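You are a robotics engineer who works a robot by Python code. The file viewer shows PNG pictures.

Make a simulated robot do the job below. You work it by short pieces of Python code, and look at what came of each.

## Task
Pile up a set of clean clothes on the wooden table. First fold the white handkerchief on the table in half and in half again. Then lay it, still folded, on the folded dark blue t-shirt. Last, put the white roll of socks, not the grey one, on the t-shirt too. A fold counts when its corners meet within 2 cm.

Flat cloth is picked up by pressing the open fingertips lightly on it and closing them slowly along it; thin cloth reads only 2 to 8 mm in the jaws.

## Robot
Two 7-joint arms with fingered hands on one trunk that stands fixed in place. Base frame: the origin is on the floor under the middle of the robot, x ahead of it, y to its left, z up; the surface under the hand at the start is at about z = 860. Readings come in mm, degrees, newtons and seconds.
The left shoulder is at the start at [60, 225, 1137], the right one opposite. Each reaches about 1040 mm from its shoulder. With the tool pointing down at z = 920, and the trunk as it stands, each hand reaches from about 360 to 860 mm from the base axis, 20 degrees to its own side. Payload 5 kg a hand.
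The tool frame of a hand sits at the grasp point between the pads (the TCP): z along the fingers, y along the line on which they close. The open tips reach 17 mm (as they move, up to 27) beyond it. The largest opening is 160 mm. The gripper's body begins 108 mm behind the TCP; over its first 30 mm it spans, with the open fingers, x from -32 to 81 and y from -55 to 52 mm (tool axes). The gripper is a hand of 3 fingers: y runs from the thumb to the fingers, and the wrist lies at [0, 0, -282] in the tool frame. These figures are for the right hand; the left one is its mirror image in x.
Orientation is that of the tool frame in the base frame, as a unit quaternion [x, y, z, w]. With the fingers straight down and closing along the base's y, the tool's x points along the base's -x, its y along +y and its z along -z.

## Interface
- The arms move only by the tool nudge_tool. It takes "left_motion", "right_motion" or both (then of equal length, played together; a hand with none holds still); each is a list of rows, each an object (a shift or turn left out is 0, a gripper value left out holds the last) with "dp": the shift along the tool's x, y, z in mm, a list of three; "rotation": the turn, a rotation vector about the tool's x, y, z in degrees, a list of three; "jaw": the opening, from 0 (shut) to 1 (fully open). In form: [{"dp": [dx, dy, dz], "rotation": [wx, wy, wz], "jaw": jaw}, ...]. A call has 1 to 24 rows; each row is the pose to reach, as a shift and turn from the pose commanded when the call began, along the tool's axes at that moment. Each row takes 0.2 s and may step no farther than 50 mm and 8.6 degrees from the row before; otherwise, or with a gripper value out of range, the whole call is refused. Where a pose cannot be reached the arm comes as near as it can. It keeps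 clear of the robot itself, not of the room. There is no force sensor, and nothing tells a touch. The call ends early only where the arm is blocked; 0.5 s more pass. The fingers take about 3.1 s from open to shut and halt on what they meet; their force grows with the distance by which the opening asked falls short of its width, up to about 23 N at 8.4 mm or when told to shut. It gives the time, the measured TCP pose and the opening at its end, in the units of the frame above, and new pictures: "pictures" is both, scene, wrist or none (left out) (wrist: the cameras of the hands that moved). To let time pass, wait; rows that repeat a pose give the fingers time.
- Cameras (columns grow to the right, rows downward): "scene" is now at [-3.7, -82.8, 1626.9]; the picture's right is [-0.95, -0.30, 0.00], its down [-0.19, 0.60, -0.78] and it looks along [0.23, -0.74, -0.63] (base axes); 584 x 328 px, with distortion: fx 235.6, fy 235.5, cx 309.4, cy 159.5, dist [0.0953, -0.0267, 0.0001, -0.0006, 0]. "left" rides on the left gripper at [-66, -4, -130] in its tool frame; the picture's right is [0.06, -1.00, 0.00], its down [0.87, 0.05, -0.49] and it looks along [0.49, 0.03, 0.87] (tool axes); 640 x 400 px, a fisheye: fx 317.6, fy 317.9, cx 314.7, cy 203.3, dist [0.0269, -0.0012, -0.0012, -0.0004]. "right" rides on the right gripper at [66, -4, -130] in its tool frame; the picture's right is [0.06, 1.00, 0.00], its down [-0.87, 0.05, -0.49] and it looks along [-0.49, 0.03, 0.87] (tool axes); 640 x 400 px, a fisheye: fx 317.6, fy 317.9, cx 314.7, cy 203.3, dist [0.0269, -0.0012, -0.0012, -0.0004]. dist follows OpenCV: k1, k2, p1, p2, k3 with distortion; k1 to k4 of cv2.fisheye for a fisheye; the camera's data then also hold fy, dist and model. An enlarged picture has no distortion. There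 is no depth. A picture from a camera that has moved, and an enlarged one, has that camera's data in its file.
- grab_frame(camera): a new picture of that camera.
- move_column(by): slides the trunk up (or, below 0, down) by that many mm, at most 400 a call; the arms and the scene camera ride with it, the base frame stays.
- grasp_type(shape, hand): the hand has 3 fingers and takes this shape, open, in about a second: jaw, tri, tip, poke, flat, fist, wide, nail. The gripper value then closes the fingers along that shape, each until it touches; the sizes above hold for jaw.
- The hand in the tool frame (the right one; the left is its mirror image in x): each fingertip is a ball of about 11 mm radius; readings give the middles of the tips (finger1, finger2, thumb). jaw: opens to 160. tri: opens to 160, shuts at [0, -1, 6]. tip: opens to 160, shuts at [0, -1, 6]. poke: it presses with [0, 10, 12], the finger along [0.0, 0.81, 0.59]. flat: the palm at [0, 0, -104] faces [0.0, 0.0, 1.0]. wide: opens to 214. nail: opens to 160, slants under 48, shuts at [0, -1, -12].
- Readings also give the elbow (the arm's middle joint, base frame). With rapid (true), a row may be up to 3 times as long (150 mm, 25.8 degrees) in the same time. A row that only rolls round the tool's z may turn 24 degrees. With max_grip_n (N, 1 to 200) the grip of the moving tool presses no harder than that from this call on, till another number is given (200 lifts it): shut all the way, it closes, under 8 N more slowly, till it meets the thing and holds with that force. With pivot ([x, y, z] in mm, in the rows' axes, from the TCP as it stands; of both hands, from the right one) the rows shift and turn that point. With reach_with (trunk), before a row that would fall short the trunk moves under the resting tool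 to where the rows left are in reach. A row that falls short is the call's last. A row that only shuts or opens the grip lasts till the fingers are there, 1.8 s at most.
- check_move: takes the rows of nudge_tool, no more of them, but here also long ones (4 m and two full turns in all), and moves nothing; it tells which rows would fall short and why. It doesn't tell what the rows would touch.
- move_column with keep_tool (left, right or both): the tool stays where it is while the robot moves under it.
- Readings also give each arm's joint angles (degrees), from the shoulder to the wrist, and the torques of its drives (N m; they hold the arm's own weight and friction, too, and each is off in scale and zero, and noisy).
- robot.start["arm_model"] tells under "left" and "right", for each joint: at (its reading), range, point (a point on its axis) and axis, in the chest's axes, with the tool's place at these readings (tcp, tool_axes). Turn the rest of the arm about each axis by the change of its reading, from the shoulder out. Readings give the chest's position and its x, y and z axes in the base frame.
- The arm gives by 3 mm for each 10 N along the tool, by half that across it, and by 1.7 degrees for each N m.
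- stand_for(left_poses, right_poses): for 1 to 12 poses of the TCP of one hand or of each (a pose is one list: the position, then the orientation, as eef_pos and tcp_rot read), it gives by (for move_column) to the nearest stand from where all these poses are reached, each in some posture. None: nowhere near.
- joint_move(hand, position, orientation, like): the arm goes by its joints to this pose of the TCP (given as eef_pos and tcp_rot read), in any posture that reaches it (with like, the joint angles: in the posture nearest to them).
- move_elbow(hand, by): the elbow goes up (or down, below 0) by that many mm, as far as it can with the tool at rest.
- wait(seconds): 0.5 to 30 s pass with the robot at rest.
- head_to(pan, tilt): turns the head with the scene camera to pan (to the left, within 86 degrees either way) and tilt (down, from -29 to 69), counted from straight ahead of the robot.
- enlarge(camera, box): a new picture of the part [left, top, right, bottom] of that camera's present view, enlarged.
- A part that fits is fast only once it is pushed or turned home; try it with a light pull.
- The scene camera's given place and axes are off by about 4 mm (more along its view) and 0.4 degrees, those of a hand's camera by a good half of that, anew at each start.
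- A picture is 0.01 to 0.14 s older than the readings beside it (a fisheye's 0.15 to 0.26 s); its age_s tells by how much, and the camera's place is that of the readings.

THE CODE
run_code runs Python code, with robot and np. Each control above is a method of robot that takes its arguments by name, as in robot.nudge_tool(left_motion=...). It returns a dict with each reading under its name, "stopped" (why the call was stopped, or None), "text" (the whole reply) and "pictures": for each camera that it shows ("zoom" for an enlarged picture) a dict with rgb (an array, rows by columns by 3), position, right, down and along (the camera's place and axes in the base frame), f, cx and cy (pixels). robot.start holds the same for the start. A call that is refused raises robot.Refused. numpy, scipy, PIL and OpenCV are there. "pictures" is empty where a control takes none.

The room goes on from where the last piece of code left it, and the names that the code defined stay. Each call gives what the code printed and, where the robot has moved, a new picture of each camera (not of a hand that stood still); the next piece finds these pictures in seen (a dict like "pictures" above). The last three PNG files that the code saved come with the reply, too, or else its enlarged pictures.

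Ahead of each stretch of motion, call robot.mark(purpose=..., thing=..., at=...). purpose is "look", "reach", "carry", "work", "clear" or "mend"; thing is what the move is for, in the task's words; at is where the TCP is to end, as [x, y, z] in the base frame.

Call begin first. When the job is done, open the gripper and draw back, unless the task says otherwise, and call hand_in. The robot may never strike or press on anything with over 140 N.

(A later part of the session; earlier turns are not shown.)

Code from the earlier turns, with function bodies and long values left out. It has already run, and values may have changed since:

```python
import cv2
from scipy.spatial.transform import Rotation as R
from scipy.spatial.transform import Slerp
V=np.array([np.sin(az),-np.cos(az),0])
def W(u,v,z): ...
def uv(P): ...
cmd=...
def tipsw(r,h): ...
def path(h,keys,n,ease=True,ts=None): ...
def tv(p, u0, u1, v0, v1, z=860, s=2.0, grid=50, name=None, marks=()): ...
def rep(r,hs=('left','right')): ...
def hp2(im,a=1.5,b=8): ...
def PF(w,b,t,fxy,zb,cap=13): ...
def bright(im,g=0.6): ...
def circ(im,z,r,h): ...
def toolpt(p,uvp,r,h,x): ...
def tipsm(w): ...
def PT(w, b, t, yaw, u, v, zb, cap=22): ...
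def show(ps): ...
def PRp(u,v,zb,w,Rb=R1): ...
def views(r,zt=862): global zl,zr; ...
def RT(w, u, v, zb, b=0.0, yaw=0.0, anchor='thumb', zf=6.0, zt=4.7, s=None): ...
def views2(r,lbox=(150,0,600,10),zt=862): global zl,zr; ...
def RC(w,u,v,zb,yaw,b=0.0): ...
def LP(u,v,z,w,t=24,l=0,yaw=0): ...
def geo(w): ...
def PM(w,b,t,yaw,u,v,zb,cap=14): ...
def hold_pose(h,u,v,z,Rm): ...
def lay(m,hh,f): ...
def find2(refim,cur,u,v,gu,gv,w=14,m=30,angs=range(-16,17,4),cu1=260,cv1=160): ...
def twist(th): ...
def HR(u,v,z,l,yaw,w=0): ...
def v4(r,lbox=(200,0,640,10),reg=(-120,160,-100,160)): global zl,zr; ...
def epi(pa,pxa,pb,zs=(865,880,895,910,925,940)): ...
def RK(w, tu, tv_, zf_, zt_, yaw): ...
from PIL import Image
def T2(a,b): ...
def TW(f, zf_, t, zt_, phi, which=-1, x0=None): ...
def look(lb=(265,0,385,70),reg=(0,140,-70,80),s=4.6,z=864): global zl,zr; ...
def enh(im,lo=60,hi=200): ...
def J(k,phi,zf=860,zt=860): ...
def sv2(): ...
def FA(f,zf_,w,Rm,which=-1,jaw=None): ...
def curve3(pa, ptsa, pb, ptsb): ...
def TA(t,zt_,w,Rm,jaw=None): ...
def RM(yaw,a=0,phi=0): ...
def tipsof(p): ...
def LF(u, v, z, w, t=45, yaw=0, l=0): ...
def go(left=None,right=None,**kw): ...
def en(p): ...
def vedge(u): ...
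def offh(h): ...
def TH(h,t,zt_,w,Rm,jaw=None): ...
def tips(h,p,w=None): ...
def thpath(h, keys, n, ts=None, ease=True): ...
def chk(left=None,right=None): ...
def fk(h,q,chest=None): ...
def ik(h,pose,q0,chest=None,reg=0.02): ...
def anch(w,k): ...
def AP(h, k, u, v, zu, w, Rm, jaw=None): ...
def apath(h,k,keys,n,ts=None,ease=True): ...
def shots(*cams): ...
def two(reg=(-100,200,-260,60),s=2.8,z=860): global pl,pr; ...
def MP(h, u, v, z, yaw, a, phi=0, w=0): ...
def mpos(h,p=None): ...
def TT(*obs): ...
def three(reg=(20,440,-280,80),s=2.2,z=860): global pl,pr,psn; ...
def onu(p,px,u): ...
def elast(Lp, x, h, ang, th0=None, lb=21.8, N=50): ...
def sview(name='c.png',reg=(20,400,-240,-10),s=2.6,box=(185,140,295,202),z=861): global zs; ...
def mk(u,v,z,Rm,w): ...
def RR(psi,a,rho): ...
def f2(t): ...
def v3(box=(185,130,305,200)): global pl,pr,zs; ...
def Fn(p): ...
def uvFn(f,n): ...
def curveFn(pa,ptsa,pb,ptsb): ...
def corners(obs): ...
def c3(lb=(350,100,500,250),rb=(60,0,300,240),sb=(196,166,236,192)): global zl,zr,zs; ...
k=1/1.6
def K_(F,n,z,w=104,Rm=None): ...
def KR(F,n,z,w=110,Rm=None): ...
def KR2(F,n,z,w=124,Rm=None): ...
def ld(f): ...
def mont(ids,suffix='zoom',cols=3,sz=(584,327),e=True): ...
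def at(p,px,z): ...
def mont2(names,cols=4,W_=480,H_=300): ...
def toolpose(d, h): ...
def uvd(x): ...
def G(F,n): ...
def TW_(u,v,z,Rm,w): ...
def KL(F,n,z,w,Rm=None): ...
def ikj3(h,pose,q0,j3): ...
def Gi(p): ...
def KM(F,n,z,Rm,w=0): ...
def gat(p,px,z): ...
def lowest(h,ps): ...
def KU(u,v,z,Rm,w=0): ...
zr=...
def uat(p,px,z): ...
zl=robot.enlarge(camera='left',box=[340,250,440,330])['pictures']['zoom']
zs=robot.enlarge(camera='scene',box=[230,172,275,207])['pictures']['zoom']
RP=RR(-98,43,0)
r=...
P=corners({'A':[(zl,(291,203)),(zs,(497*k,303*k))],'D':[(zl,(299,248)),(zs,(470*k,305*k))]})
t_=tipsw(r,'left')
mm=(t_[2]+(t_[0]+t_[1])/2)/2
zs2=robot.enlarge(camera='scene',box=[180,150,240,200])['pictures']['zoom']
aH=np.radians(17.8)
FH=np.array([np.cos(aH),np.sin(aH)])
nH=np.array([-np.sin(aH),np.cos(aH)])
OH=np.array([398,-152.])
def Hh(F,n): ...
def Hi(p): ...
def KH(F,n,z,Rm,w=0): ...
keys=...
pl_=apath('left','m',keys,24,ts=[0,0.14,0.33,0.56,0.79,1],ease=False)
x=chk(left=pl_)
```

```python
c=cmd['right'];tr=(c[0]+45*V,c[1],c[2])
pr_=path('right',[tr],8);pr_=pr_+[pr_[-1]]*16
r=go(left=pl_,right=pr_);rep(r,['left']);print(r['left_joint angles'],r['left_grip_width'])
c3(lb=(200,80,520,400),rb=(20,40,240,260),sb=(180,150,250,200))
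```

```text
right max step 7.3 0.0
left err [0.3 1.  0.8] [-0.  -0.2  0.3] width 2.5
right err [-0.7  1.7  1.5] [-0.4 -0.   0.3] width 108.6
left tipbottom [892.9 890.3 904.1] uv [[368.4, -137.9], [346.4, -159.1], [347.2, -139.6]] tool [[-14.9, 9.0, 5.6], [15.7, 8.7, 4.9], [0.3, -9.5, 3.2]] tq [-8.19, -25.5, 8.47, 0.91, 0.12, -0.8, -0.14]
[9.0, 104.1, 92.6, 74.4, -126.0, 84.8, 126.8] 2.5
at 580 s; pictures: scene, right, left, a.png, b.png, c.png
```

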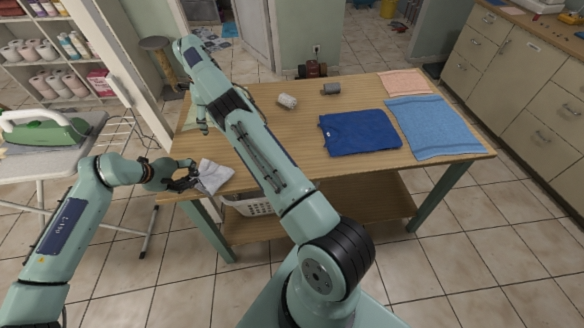

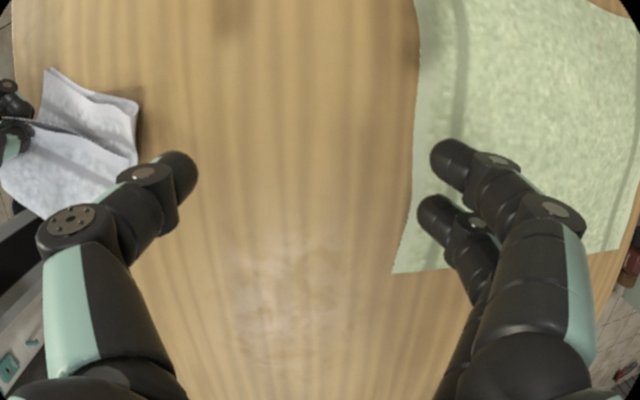

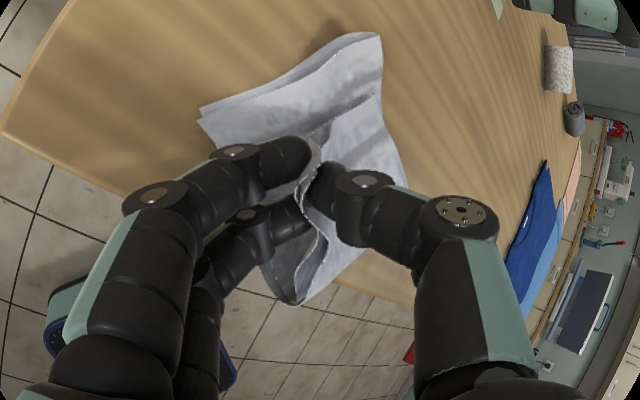

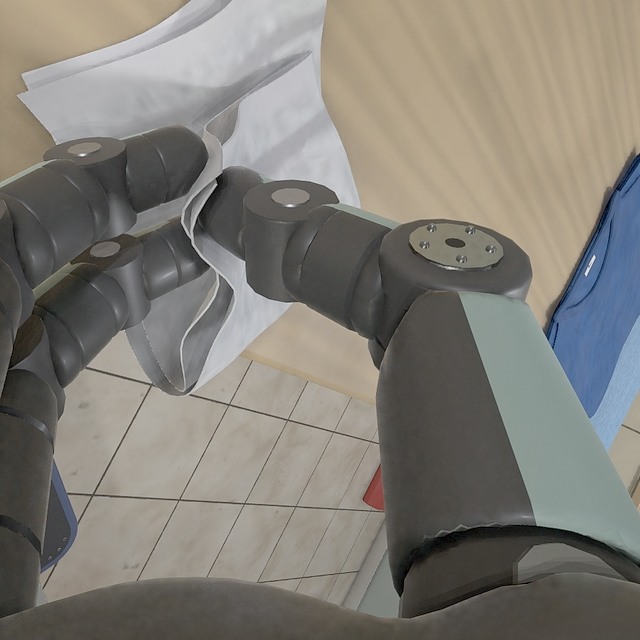

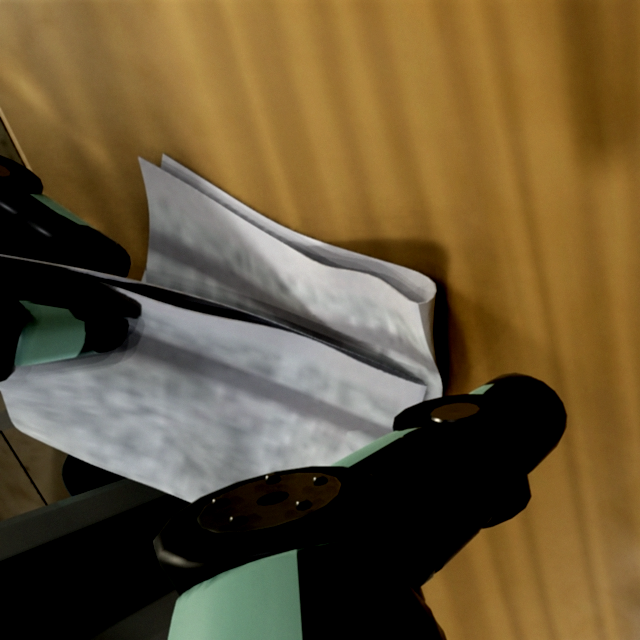

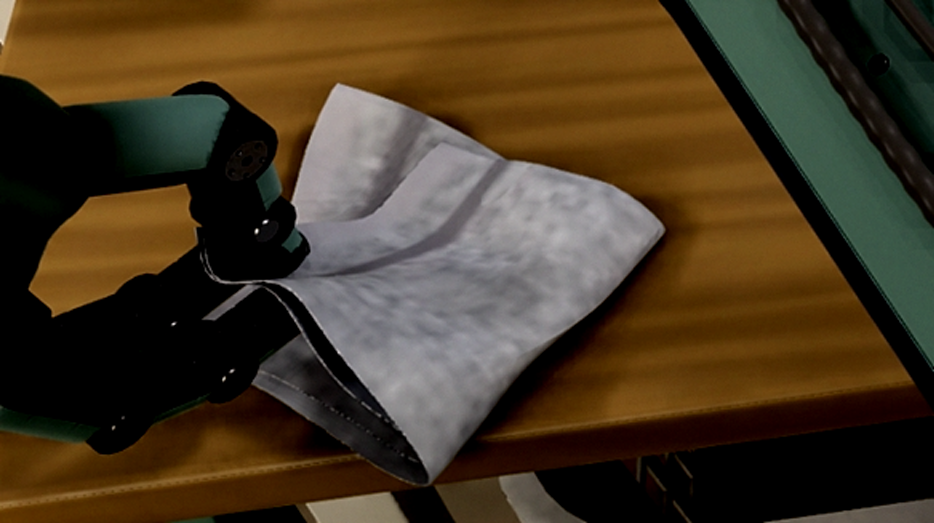

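```python
P=corners({'B':[(zl,(17,95)),(zr,(138,157))],'C':[(zl,(23,74)),(zr,(163,153))],'Eb':[(zr,(435,285)),(zs,(337*k,84*k))],'Et':[(zl,(311,52)),(zr,(425,387)),(zs,(443*k,142*k))],'M':[(zl,(185,394)),(zs,(430*k,485*k))]})
for nm in P: print(nm,Hi(P[nm]))
print('K',Hi(uat(zs,(665*k,230*k),866)),uat(zs,(665*k,230*k),866))
```

```text
B ([407.1, -145.8], 867.8, [0.0, 0.0]) [39.8, -147.2]
C ([408.5, -138.9], 864.6, [0.5, 0.5]) [43.6, -141.3]
Eb ([354.5, -34.1], 879.3, [3.4, 3.4]) [29.9, -24.2]
Et ([313.0, -58.0], 865.9, [1.0, 0.9, 0.9]) [-17.4, -31.9]
M ([293.2, -217.7], 875.5, [5.0, 5.0]) [-92.1, -174.4]
{'BC': (7.0, 7.7), 'BEb': (123.5, 124.0), 'BEt': (128.7, 128.7), 'BM': (134.7, 134.9), 'CEb': (117.9, 118.8), 'CEt': (125.2, 125.2), 'CM': (139.7, 140.1), 'EbEt': (47.9, 49.7), 'EbM': (193.6, 193.6), 'EtM': (160.9, 161.2)}
B [10.6  3.1]
C [14.   9.3]
Eb [ -5.4 125.6]
Et [-52.2 115.5]
M [-119.9  -30.5]
K [-154.4   89.5] [ 223.6 -114. ]
at 580 s; pictures: none, as the robot has not moved
```

```python
aH=np.radians(31.8);FH=np.array([np.cos(aH),np.sin(aH)]);nH=np.array([-np.sin(aH),np.cos(aH)]);OH=np.array([407.8,-142.3])
RE=RR(-132,37,-180)
pl_=apath('left','m',[KH(-28,21,897,RR(-130,37,-177)),KH(-15,16,890,RE)],9)
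print([lowest('left',q_) for q_ in pl_[-1:]],tips('left',pl_[-1]))
robot.mark(purpose='work',thing='white handkerchief',at=list(map(float,pl_[-1][0])))
x=chk(left=pl_)
if 'every row is in reach' in x['text']:
    r=go(left=pl_);rep(r,['left']);print(r['left_joint angles'],r['left_grip_width'])
    c3(lb=(200,40,520,360),rb=(20,40,240,260),sb=(170,150,240,200))
```

```text
left max step 5.7 1.0
[([-28, np.float64(21.0), 8], array([ 417., -128.]), np.float64(873.2))] [[ 379.8 -151.4  872.6]
 [ 402.1 -131.4  872.6]
 [ 382.1 -132.   885.4]]
every row is in reach
left fingertips at the last pose, as now bent (base frame): [[703.0, -225.0, 884.0], [673.0, -226.0, 883.0], [688.0, -238.0, 896.0]]
left err [-0.4  1.7  0.3] [-0.1 -0.4  0.5] width 2.5
left tipbottom [870.8 871.3 883.8] uv [[403.1, -131.6], [380.3, -152.0], [382.8, -131.8]] tool [[-14.9, 9.0, 5.6], [15.7, 8.7, 4.9], [0.3, -9.5, 3.2]] tq [-9.37, -26.89, 8.49, 1.92, 0.44, -0.56, 0.02]
[7.4, 105.1, 94.8, 62.9, -121.8, 86.5, 119.6] 2.5
at 582 s; pictures: scene, left, a.png, b.png, c.png
```

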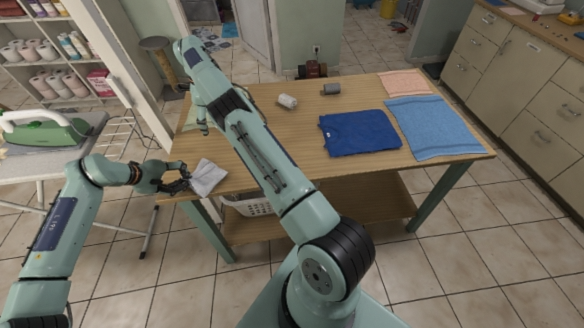

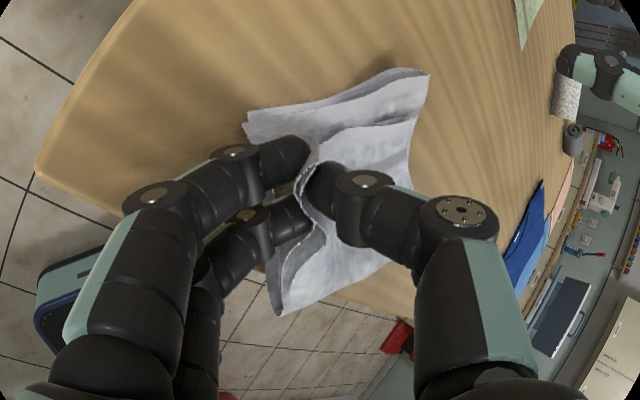

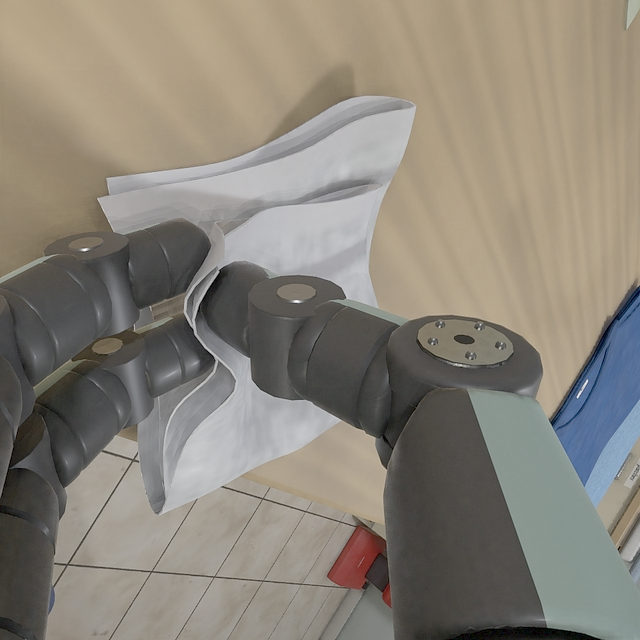

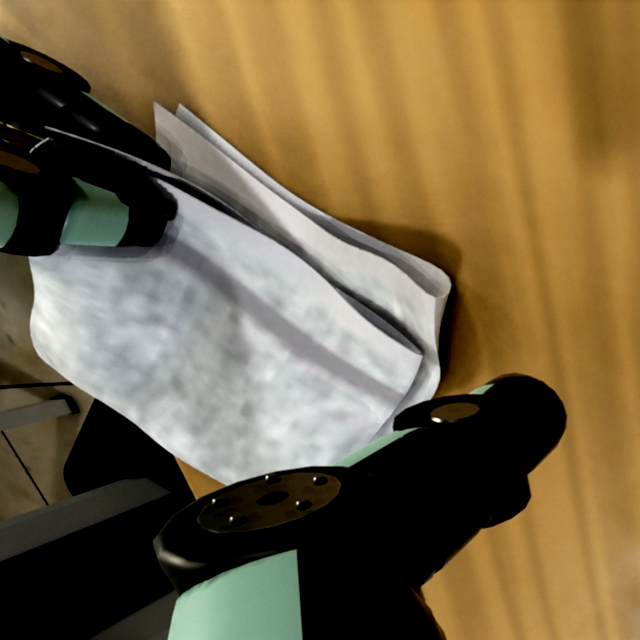

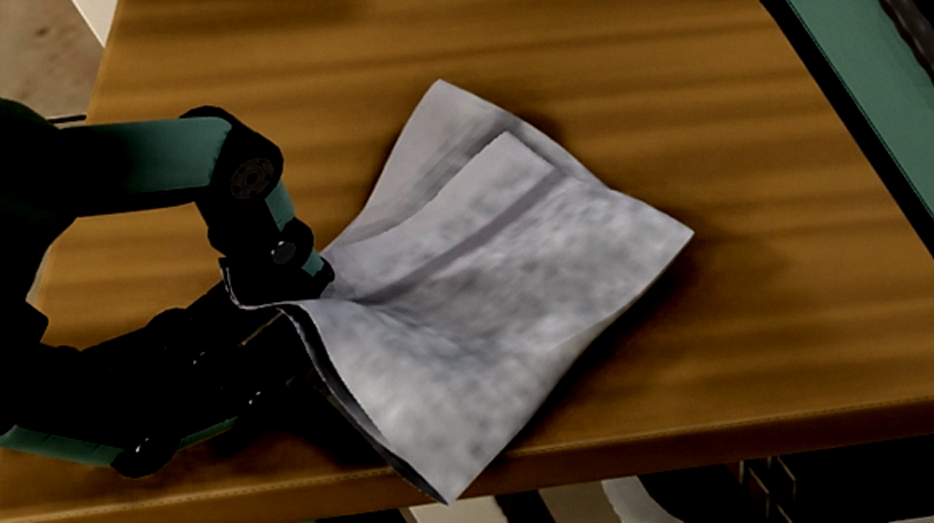

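```python
P=corners({'B':[(zl,(97,198)),(zr,(154,102))],'C':[(zl,(107,178)),(zr,(180,103))],'Eb':[(zl,(415,104)),(zr,(450,285)),(zs,(439*k,79*k))],'Et':[(zl,(381,187)),(zr,(423,352)),(zs,(506*k,130*k))],'M':[(zl,(158,515)),(zs,(447*k,504*k))],'tip':[(zr,(46,128)),(zs,(220*k,260*k))]})
for nm in P: print(nm,Hi(P[nm]))
print('K',Hi(uat(zs,(694*k,233*k),866)),uat(zs,(694*k,233*k),866))
```

```text
B ([425.8, -132.3], 866.4, [0.3, 0.3]) [62.1, -141.2]
C ([425.7, -125.5], 863.6, [0.1, 0.1]) [64.4, -134.8]
Eb ([353.7, -30.1], 880.0, [2.8, 4.3, 2.1]) [30.6, -20.1]
Et ([328.0, -52.7], 870.1, [0.8, 1.9, 2.0]) [-1.4, -32.3]
M ([327.9, -217.8], 865.7, [0.1, 0.1]) [-59.7, -186.8]
tip ([406.9, -130.3], 906.6, [2.0, 2.0]) [45.1, -132.7]
{'BC': (6.8, 7.4), 'BEb': (125.1, 125.8), 'BEt': (126.1, 126.2), 'BM': (130.0, 130.0), 'Btip': (19.0, 44.5), 'CEb': (119.5, 120.6), 'CEt': (121.8, 122.0), 'CM': (134.5, 134.5), 'Ctip': (19.4, 47.2), 'EbEt': (34.2, 35.6), 'EbM': (189.5, 190.0), 'Ebtip': (113.4, 116.5), 'EtM': (165.1, 165.2), 'Ettip': (110.7, 116.5), 'Mtip': (117.9, 124.8)}
B [20.6 -1. ]
C [24.1  4.8]
Eb [ 13.1 123.9]
Et [-20.6 118.2]
M [-107.7  -22.1]
tip [ 5.6 10.7]
K [-115.9  110.1] [ 251.3 -109.8]
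at 582 s; pictures: none, as the robot has not moved
```

```python
aH=np.radians(41);FH=np.array([np.cos(aH),np.sin(aH)]);nH=np.array([-np.sin(aH),np.cos(aH)]);OH=np.array([425.7,-128.9])
for nm in P: print(nm,Hi(P[nm]))
for px in [(260,175),(300,205),(350,232),(400,258)]: print('hem',Hi(uat(zr,px,865)))
for px in [(250,212),(320,272),(370,322)]: print('top hem',Hi(uat(zr,px,875)))
Ra=RM(-128,-1,0)
pa=Hh(-3,92)
robot.mark(purpose='work',thing='white handkerchief',at=list(map(float,AP('right','t',pa[0],pa[1],859.5,110,Ra)[0])))
pr_=apath('right','t',[(pa[0]-3,pa[1]+8,900,110,Ra),(pa[0],pa[1],880,110,Ra),(pa[0],pa[1],859.3,110,Ra)],14,ts=[0,0.55,0.75,1])
print(tips('right',pr_[-1]))
x=chk(right=pr_)
```

```text
B [-2.2 -2.6]
C [2.2 2.6]
Eb [ 10.5 121.8]
Et [-23.7 121.6]
M [-132.1   -2.9]
tip [-15.1  11.3]
hem [-1.8 36. ]
hem [-2.2 52.5]
hem [ 1.1 72.3]
hem [ 5.  92.6]
top hem [-12.8  45. ]
top hem [-16.8  74.9]
top hem [-22.7  99.1]
right max step 17.1 5.5
[[293.4  51.6 860.4]
 [269.8  33.2 860.4]
 [363.1 -61.4 859.3]]
every row is in reach
right fingertips at the last pose, as now bent (base frame): [[748.0, -431.0, 872.0], [718.0, -434.0, 872.0], [720.0, -301.0, 871.0]]
at 582 s; pictures: scene
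```

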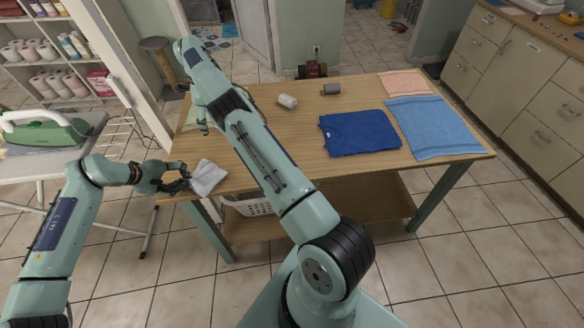

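```python
Ra=RM(-128,-2,0);pa=Hh(-5,92)
pr_=apath('right','t',[(pa[0]-3,pa[1]+8,900,110,Ra),(pa[0],pa[1],880,110,Ra),(pa[0],pa[1],859.6,110,Ra)],14,ts=[0,0.55,0.75,1])
r=go(right=pr_);rep(r,['right'])
RE=RR(-138,37,-180)
pl_=apath('left','m',[KH(-52,24,925,RR(-133,37,-170)),KH(-72,26,955,RR(-131,38,-158))],8)
x=chk(left=pl_)
if 'every row is in reach' in x['text']:
    r=go(left=pl_);rep(r,['left']);print(r['left_joint angles'],r['left_grip_width'])
    c3(lb=(200,40,520,360),rb=(0,40,300,340),sb=(170,150,240,200))
```

```text
right max step 17.2 5.5
right err [-0.4  1.9  2.7] [ 0.2 -0.4  0.5] width 108.7
right tipbottom [865.9 865.4 861.9] uv [[293.7, 47.7], [270.4, 29.6], [362.0, -65.7]] tool [[14.9, 65.0, 5.3], [-14.6, 64.7, 5.6], [0.1, -66.6, 4.9]] tq [-11.79, -17.13, -2.33, -6.65, -0.33, -0.02, 0.11]
left max step 11.6 3.4
every row is in reach
left fingertips at the last pose, as now bent (base frame): [[668.0, -237.0, 952.0], [640.0, -229.0, 945.0], [648.0, -245.0, 961.0]]
left err [-0.1  1.6  2.5] [ 0.  -0.1  0.2] width 2.5
left tipbottom [941.6 935.2 950.5] uv [[369.4, -146.1], [353.9, -171.7], [348.5, -154.2]] tool [[-14.9, 9.0, 5.6], [15.7, 8.7, 4.9], [0.3, -9.5, 3.2]] tq [-8.74, -24.63, 8.53, -0.7, 0.39, -0.72, -0.23]
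[8.7, 99.7, 93.7, 74.0, -119.8, 88.0, 108.5] 2.5
at 587 s; pictures: scene, right, left, a.png, b.png, c.png
```

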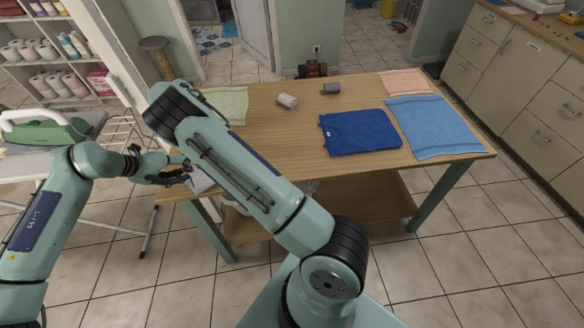

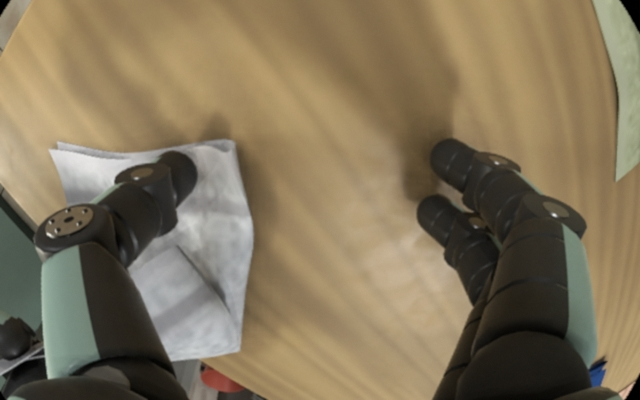

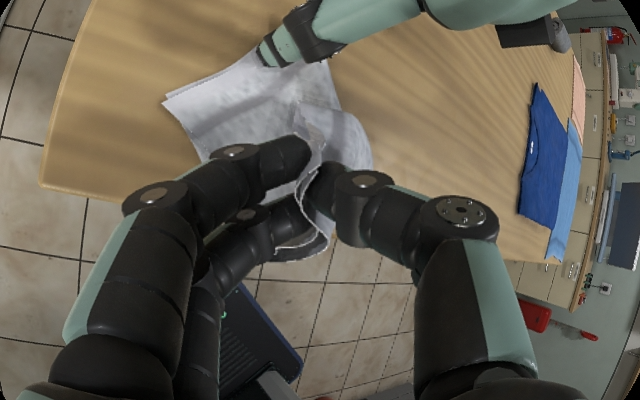

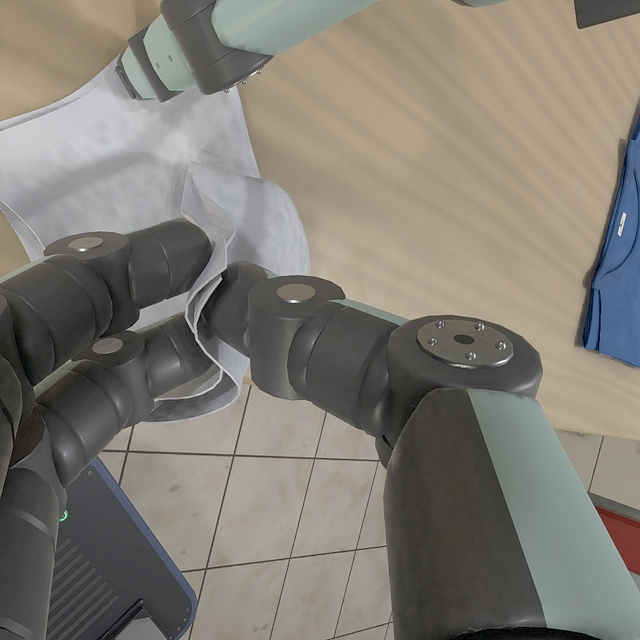

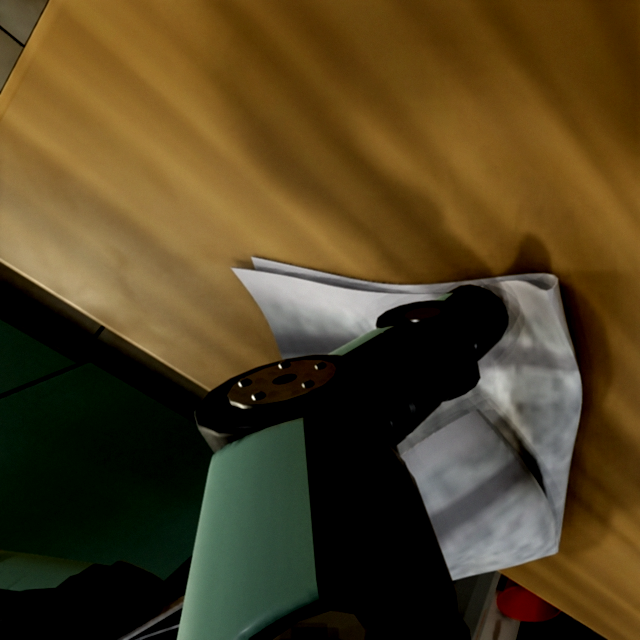

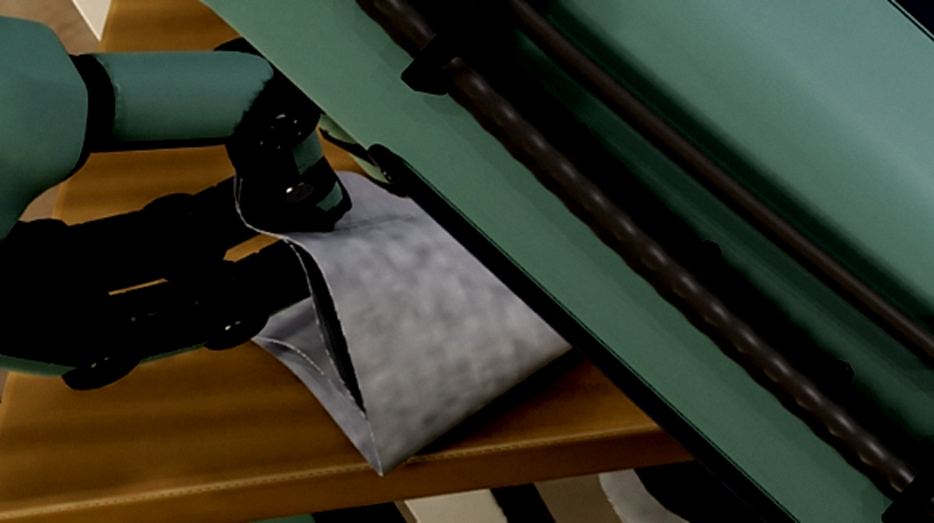

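```python
c3(lb=(100,50,500,350),rb=(60,0,360,260),sb=(186,156,256,202))
print(cmd)
```

```text
{'left': [array([ 650.56761919, -238.36565712,  956.24583065]), Rotation.from_matrix(array([[-0.93783229,  0.34628316,  0.0236339 ],
                            [ 0.25938388,  0.74447264, -0.61520768],
                            [-0.23063085, -0.57083138, -0.78801075]])), np.float64(0.0)], 'right': [array([ 724.2836614 , -369.05053586,  877.30050367]), Rotation.from_matrix(array([[ 9.95884399e-01,  9.05773693e-02,  3.16303143e-03],
                            [ 9.06325802e-02, -9.95277733e-01, -3.47558643e-02],
                            [-2.16840434e-19,  3.48994967e-02, -9.99390827e-01]])), np.float64(0.6875)]}
at 587 s; pictures: a.png, b.png, c.png
```

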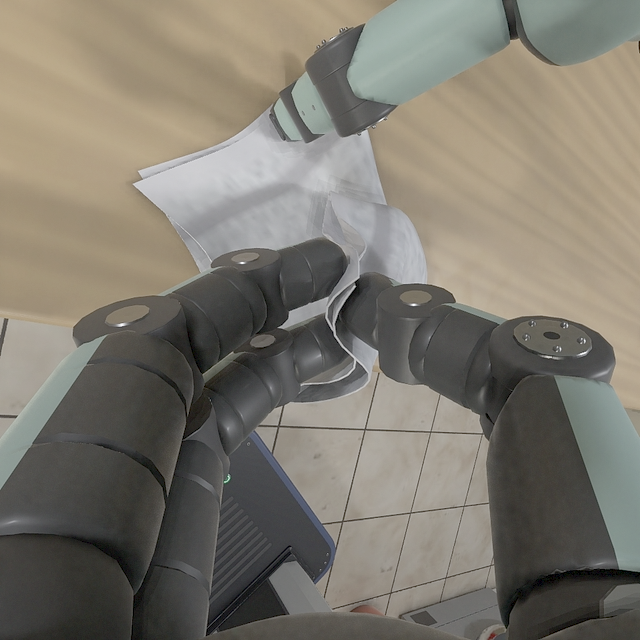

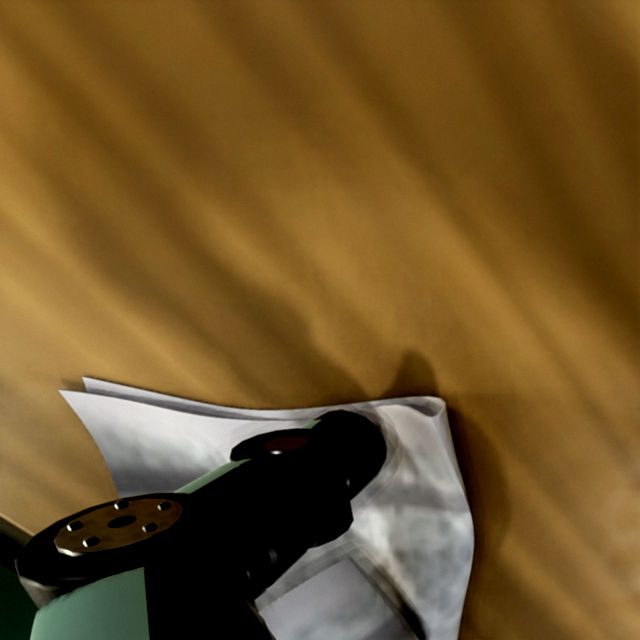

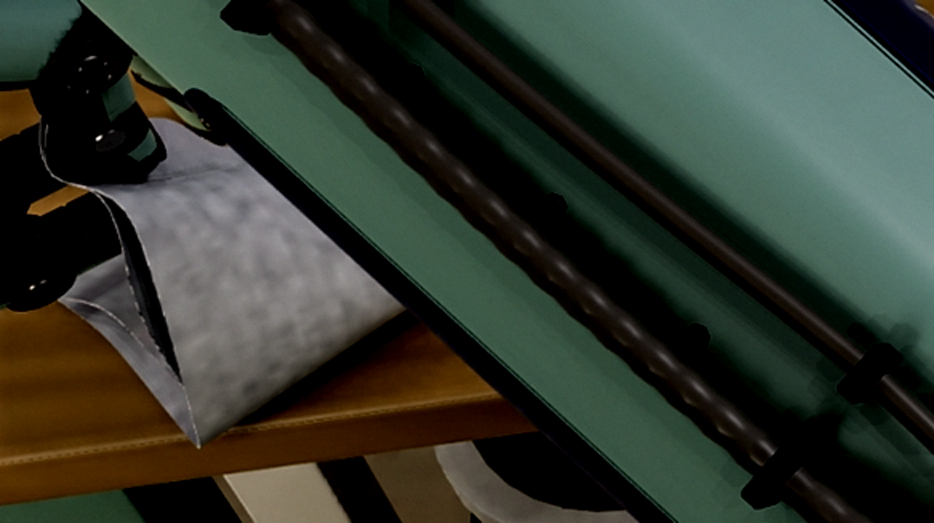

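```python
k=1/1.6
P=corners({'B':[(zl,(133,184)),(zr,(59,390))],'C':[(zl,(138,171)),(zr,(83,377))]})
for n_,p in P.items(): print(n_,Hi(p),p)
for nm,px in {'B':(59,390),'C':(83,377),'Eb':(444,399)}.items(): print(nm,[Hi(uat(zr,px,z)) for z in (862,866,870)])
for nm,px in {'B':(133,184),'C':(138,171),'M':(300,403)}.items(): print(nm,[Hi(uat(zl,px,z)) for z in (862,866,870)])
print('M',[Hi(uat(zs,(198*k,446*k),z)) for z in (858,862,866,870)])
print(zs['rgb'].shape)
```

```text
B ([427.4, -128.4], 865.4, [0.9, 0.9]) [64.9, -138.1]
C ([426.6, -121.5], 862.4, [0.9, 0.9]) [66.6, -131.4]
{'BC': (6.9, 7.6)}
B [ 1.6 -0.7] [ 427.4 -128.4  865.4]
C [5.5 5. ] [ 426.6 -121.5  862.4]
B [array([ 1.1, -4.5]), array([ 2.7, -0.5]), array([4.4, 3.5])]
C [array([6.2, 4.3]), array([7.8, 8.1]), array([ 9.4, 11.9])]
Eb [array([ 11.7, 115.4]), array([ 13.1, 116.2]), array([ 14.5, 117. ])]
B [array([1.1, 0.1]), array([ 0.7, -0.5]), array([ 0.6, -1.2])]
C [array([4.8, 5.4]), array([4.4, 4.6]), array([4.1, 3.8])]
M [array([-145.6,    6.4]), array([-143.1,    5.7]), array([-140.6,    4.8])]
M [array([-100.6,   -6.8]), array([-103.7,   -7.7]), array([-106.9,   -8.6]), array([-110. ,   -9.5])]
(327, 584, 3)
at 587 s; pictures: none, as the robot has not moved
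```

```python
RE=RR(-138,37,-180)
Rmid=Slerp([0,1],R.concatenate([cmd['left'][1],RE]))([0.6])[0]
L=apath('left','m',[KH(-46,23,930,Rmid),KH(-25,20,897,RE)],12)
x=chk(left=L)
if 'every row is in reach' in x['text']:
    g_=Hh(-25,20)
    robot.mark(purpose='work',thing='white handkerchief',at=W(g_[0],g_[1],897).tolist())
    r=go(left=L);rep(r)
    c3(lb=(150,50,500,330),rb=(60,0,360,260),sb=(186,156,256,202))
```

```text
left max step 7.7 2.1
every row is in reach
left fingertips at the last pose, as now bent (base frame): [[713.0, -226.0, 891.0], [683.0, -224.0, 891.0], [697.0, -238.0, 903.0]]
left err [-0.   0.8  1. ] [-0.  -0.3  0.2] width 2.5
left tipbottom [878.5 879.1 891.5] uv [[409.1, -122.8], [388.7, -145.5], [389.0, -125.1]] tool [[-14.9, 9.0, 5.6], [15.7, 8.7, 4.9], [0.3, -9.5, 3.2]] tq [-8.56, -27.72, 7.49, 1.08, 0.5, -0.53, -0.1]
right tipbottom [865.4 864.9 862.2] uv [[293.8, 47.6], [270.6, 29.4], [362.3, -65.9]] tool [[14.9, 65.0, 5.3], [-14.6, 64.7, 5.6], [0.2, -66.7, 4.9]] tq [-11.66, -17.24, -3.18, -7.89, -0.55, -0.04, 0.1]
at 590 s; pictures: scene, left, a.png, b.png, c.png
```

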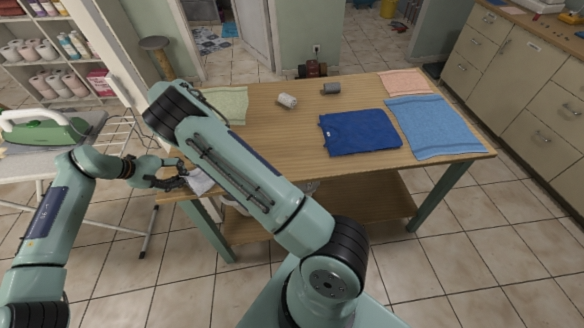

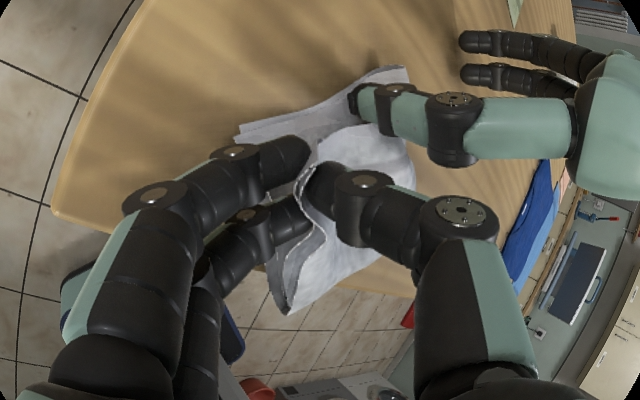

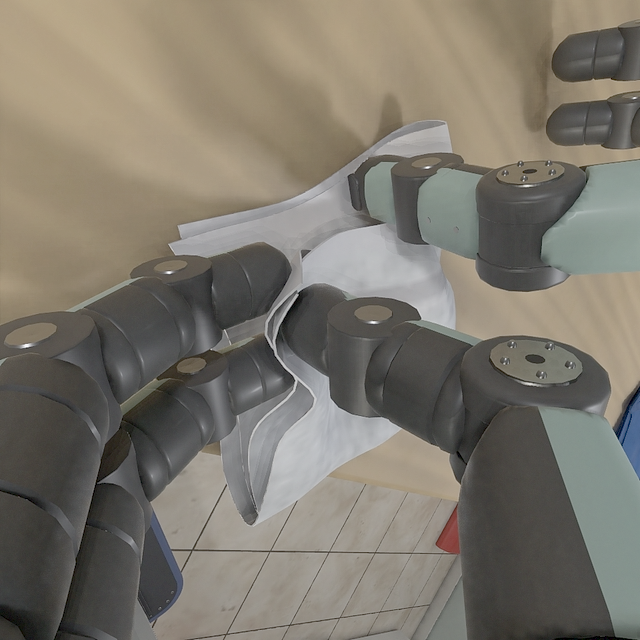

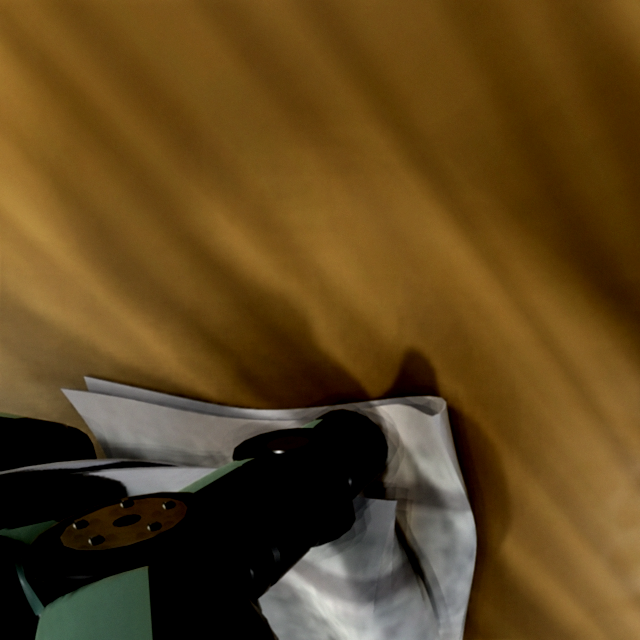

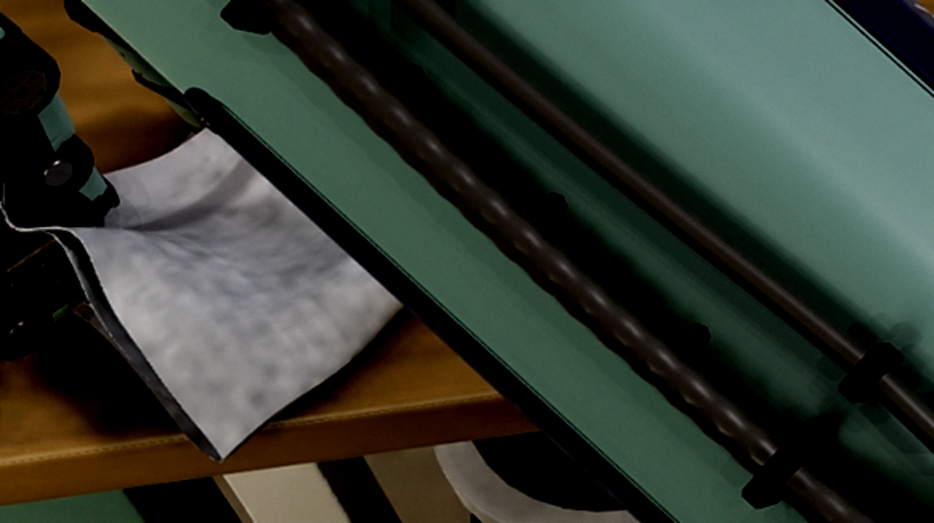

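```python
zl=robot.enlarge(camera='left',box=[290,60,430,200])['pictures']['zoom'];Image.fromarray(en(zl)['rgb']).save('a.png')
zr=robot.enlarge(camera='right',box=[150,140,310,300])['pictures']['zoom'];Image.fromarray(enh(zr['rgb'])).save('b.png')
f=robot.grab_frame(camera='right')['pictures']['right'];Image.fromarray(f['rgb']).save('c.png')
```

```text
at 590 s; pictures: a.png, b.png, c.png
```

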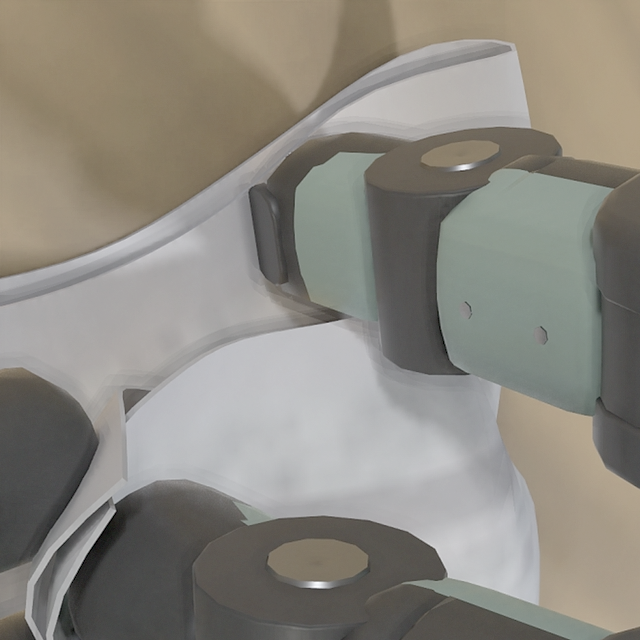

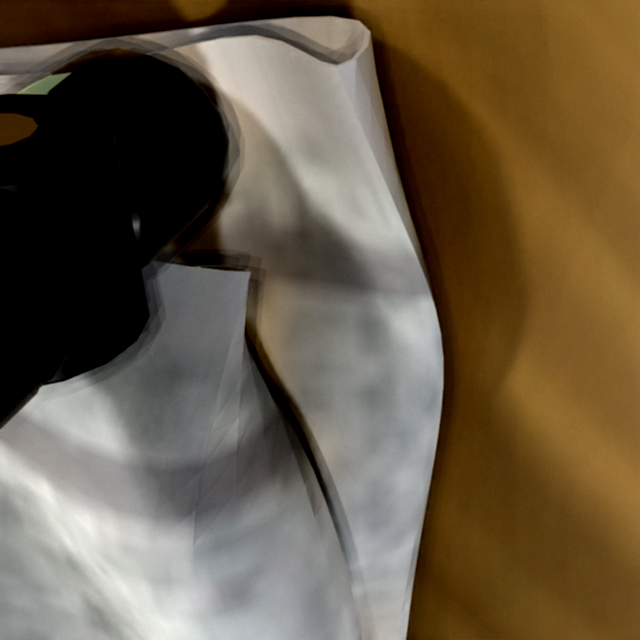

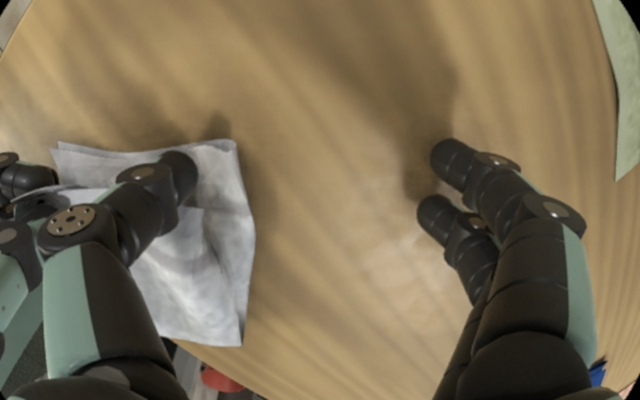

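```python
for nm,px in {'Et':(248,271),'Eb':(365,25)}.items(): print(nm,[Hi(uat(zr,px,z)) for z in (864,870,880,890)])
for nm,px in {'K':(241,345),'bulge':(254,235),'B':(52,150),'C':(59,142)}.items(): print(nm,[Hi(uat(f,px,z)) for z in (862,866,870,880)])
print('M',[Hi(uat(zs,(221*k,461*k),z)) for z in (858,862,866,870)])
im=tv(f,200,470,-230,10,z=866,s=3,name='a.png')
```

```text
Et [array([-27.6,  98.4]), array([-23.9, 100.2]), array([-17.8, 103.3]), array([-11.6, 106.5])]
Eb [array([ 12.2, 115.5]), array([ 14.2, 116.7]), array([ 17.7, 118.7]), array([ 21.1, 120.6])]
K [array([-151.2,  116.5]), array([-145.4,  117.2]), array([-139.6,  117.9]), array([-125.2,  119.8])]
bulge [array([-43.1, 126.5]), array([-40.3, 127. ]), array([-37.4, 127.5]), array([-30.3, 128.7])]
B [array([ 0.5, -2.2]), array([2.2, 1.8]), array([3.8, 5.8]), array([ 8. , 15.7])]
C [array([5.8, 5.2]), array([7.3, 8.9]), array([ 8.9, 12.7]), array([12.7, 22.1])]
M [array([-111.3,   -6.6]), array([-114.5,   -7.4]), array([-117.5,   -8.4]), array([-120.6,   -9.2])]
at 590 s; pictures: a.png
```

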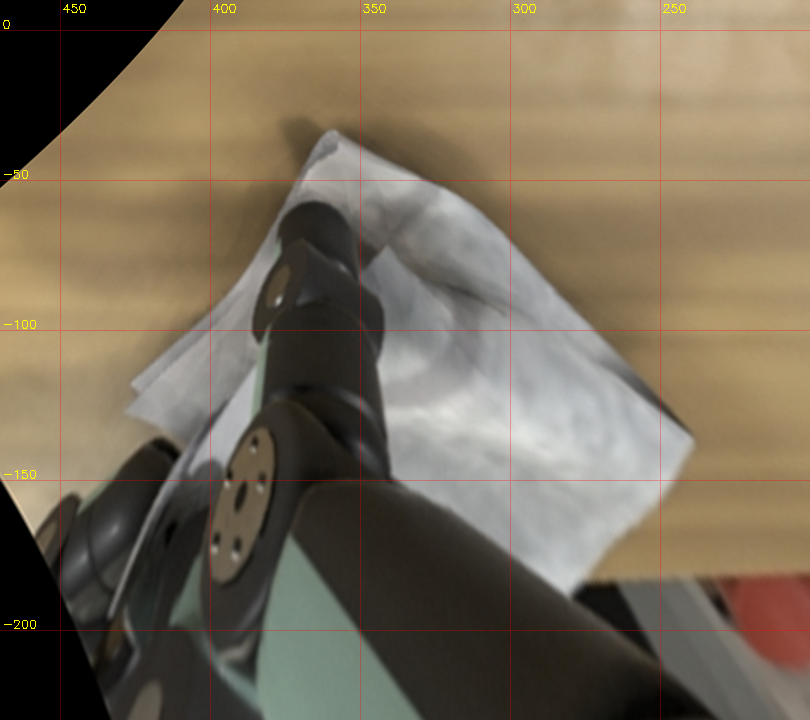

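```python
zl=robot.enlarge(camera='left',box=[230,130,430,330])['pictures']['zoom'];Image.fromarray(en(zl)['rgb']).save('a.png')
zr=robot.enlarge(camera='right',box=[100,200,300,400])['pictures']['zoom'];Image.fromarray(enh(zr['rgb'])).save('b.png')
fl=robot.grab_frame(camera='left')['pictures']['left']
P=corners({'M':[(fl,(288,314)),(zs,(221*k,461*k))]});print(Hi(P['M']))
```

```text
M ([338.6, -215.1], 872.7, [1.9, 1.9]) [-48.7, -188.0]
{}
[-122.3   -7.9]
at 590 s; pictures: a.png, b.png
```

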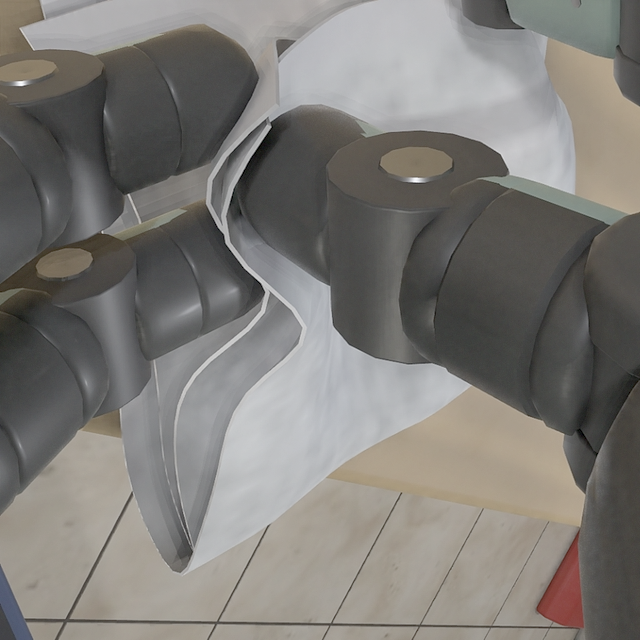

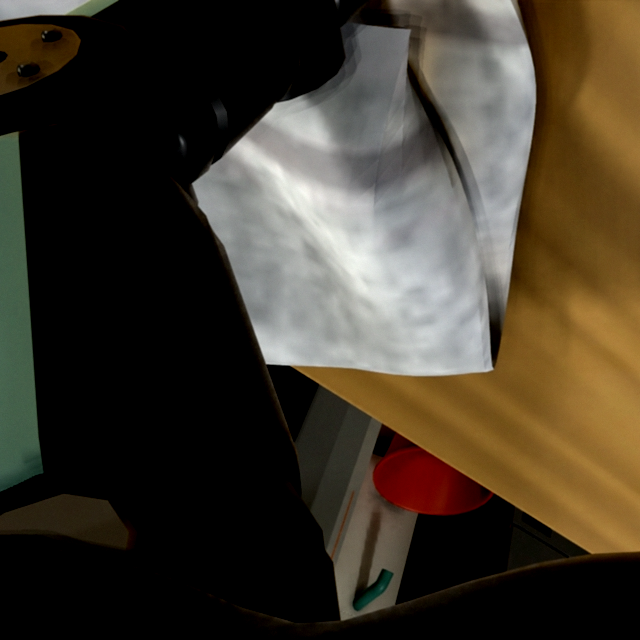

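```python
L=apath('left','m',[KH(-19,21,892,RE),KH(-21,23,886,RE)],6)
x=chk(left=L)
if 'every row is in reach' in x['text']:
    g_=Hh(-21,23)
    robot.mark(purpose='work',thing='white handkerchief',at=W(g_[0],g_[1],886).tolist())
    r=go(left=L);rep(r)
    c3(lb=(200,50,450,330),rb=(30,110,290,370),sb=(186,156,256,202))
```

```text
left max step 2.9 0.0
every row is in reach
left fingertips at the last pose, as now bent (base frame): [[717.0, -229.0, 880.0], [687.0, -227.0, 880.0], [701.0, -241.0, 892.0]]
left err [0.8 0.7 1. ] [-0.  -0.4  0.2] width 2.5
left tipbottom [867.5 868.  880.5] uv [[410.7, -117.2], [390.2, -140.0], [390.5, -119.6]] tool [[-14.9, 9.0, 5.6], [15.7, 8.7, 4.9], [0.3, -9.5, 3.2]] tq [-9.36, -27.79, 7.63, 0.87, 0.62, -0.49, -0.12]
right tipbottom [865.4 864.8 862.2] uv [[293.8, 47.6], [270.6, 29.4], [362.6, -66.2]] tool [[14.9, 65.0, 5.3], [-14.6, 64.7, 5.6], [0.2, -67.2, 4.6]] tq [-13.01, -17.23, -3.41, -6.56, -0.42, -0.07, 0.11]
at 592 s; pictures: scene, left, a.png, b.png, c.png
```

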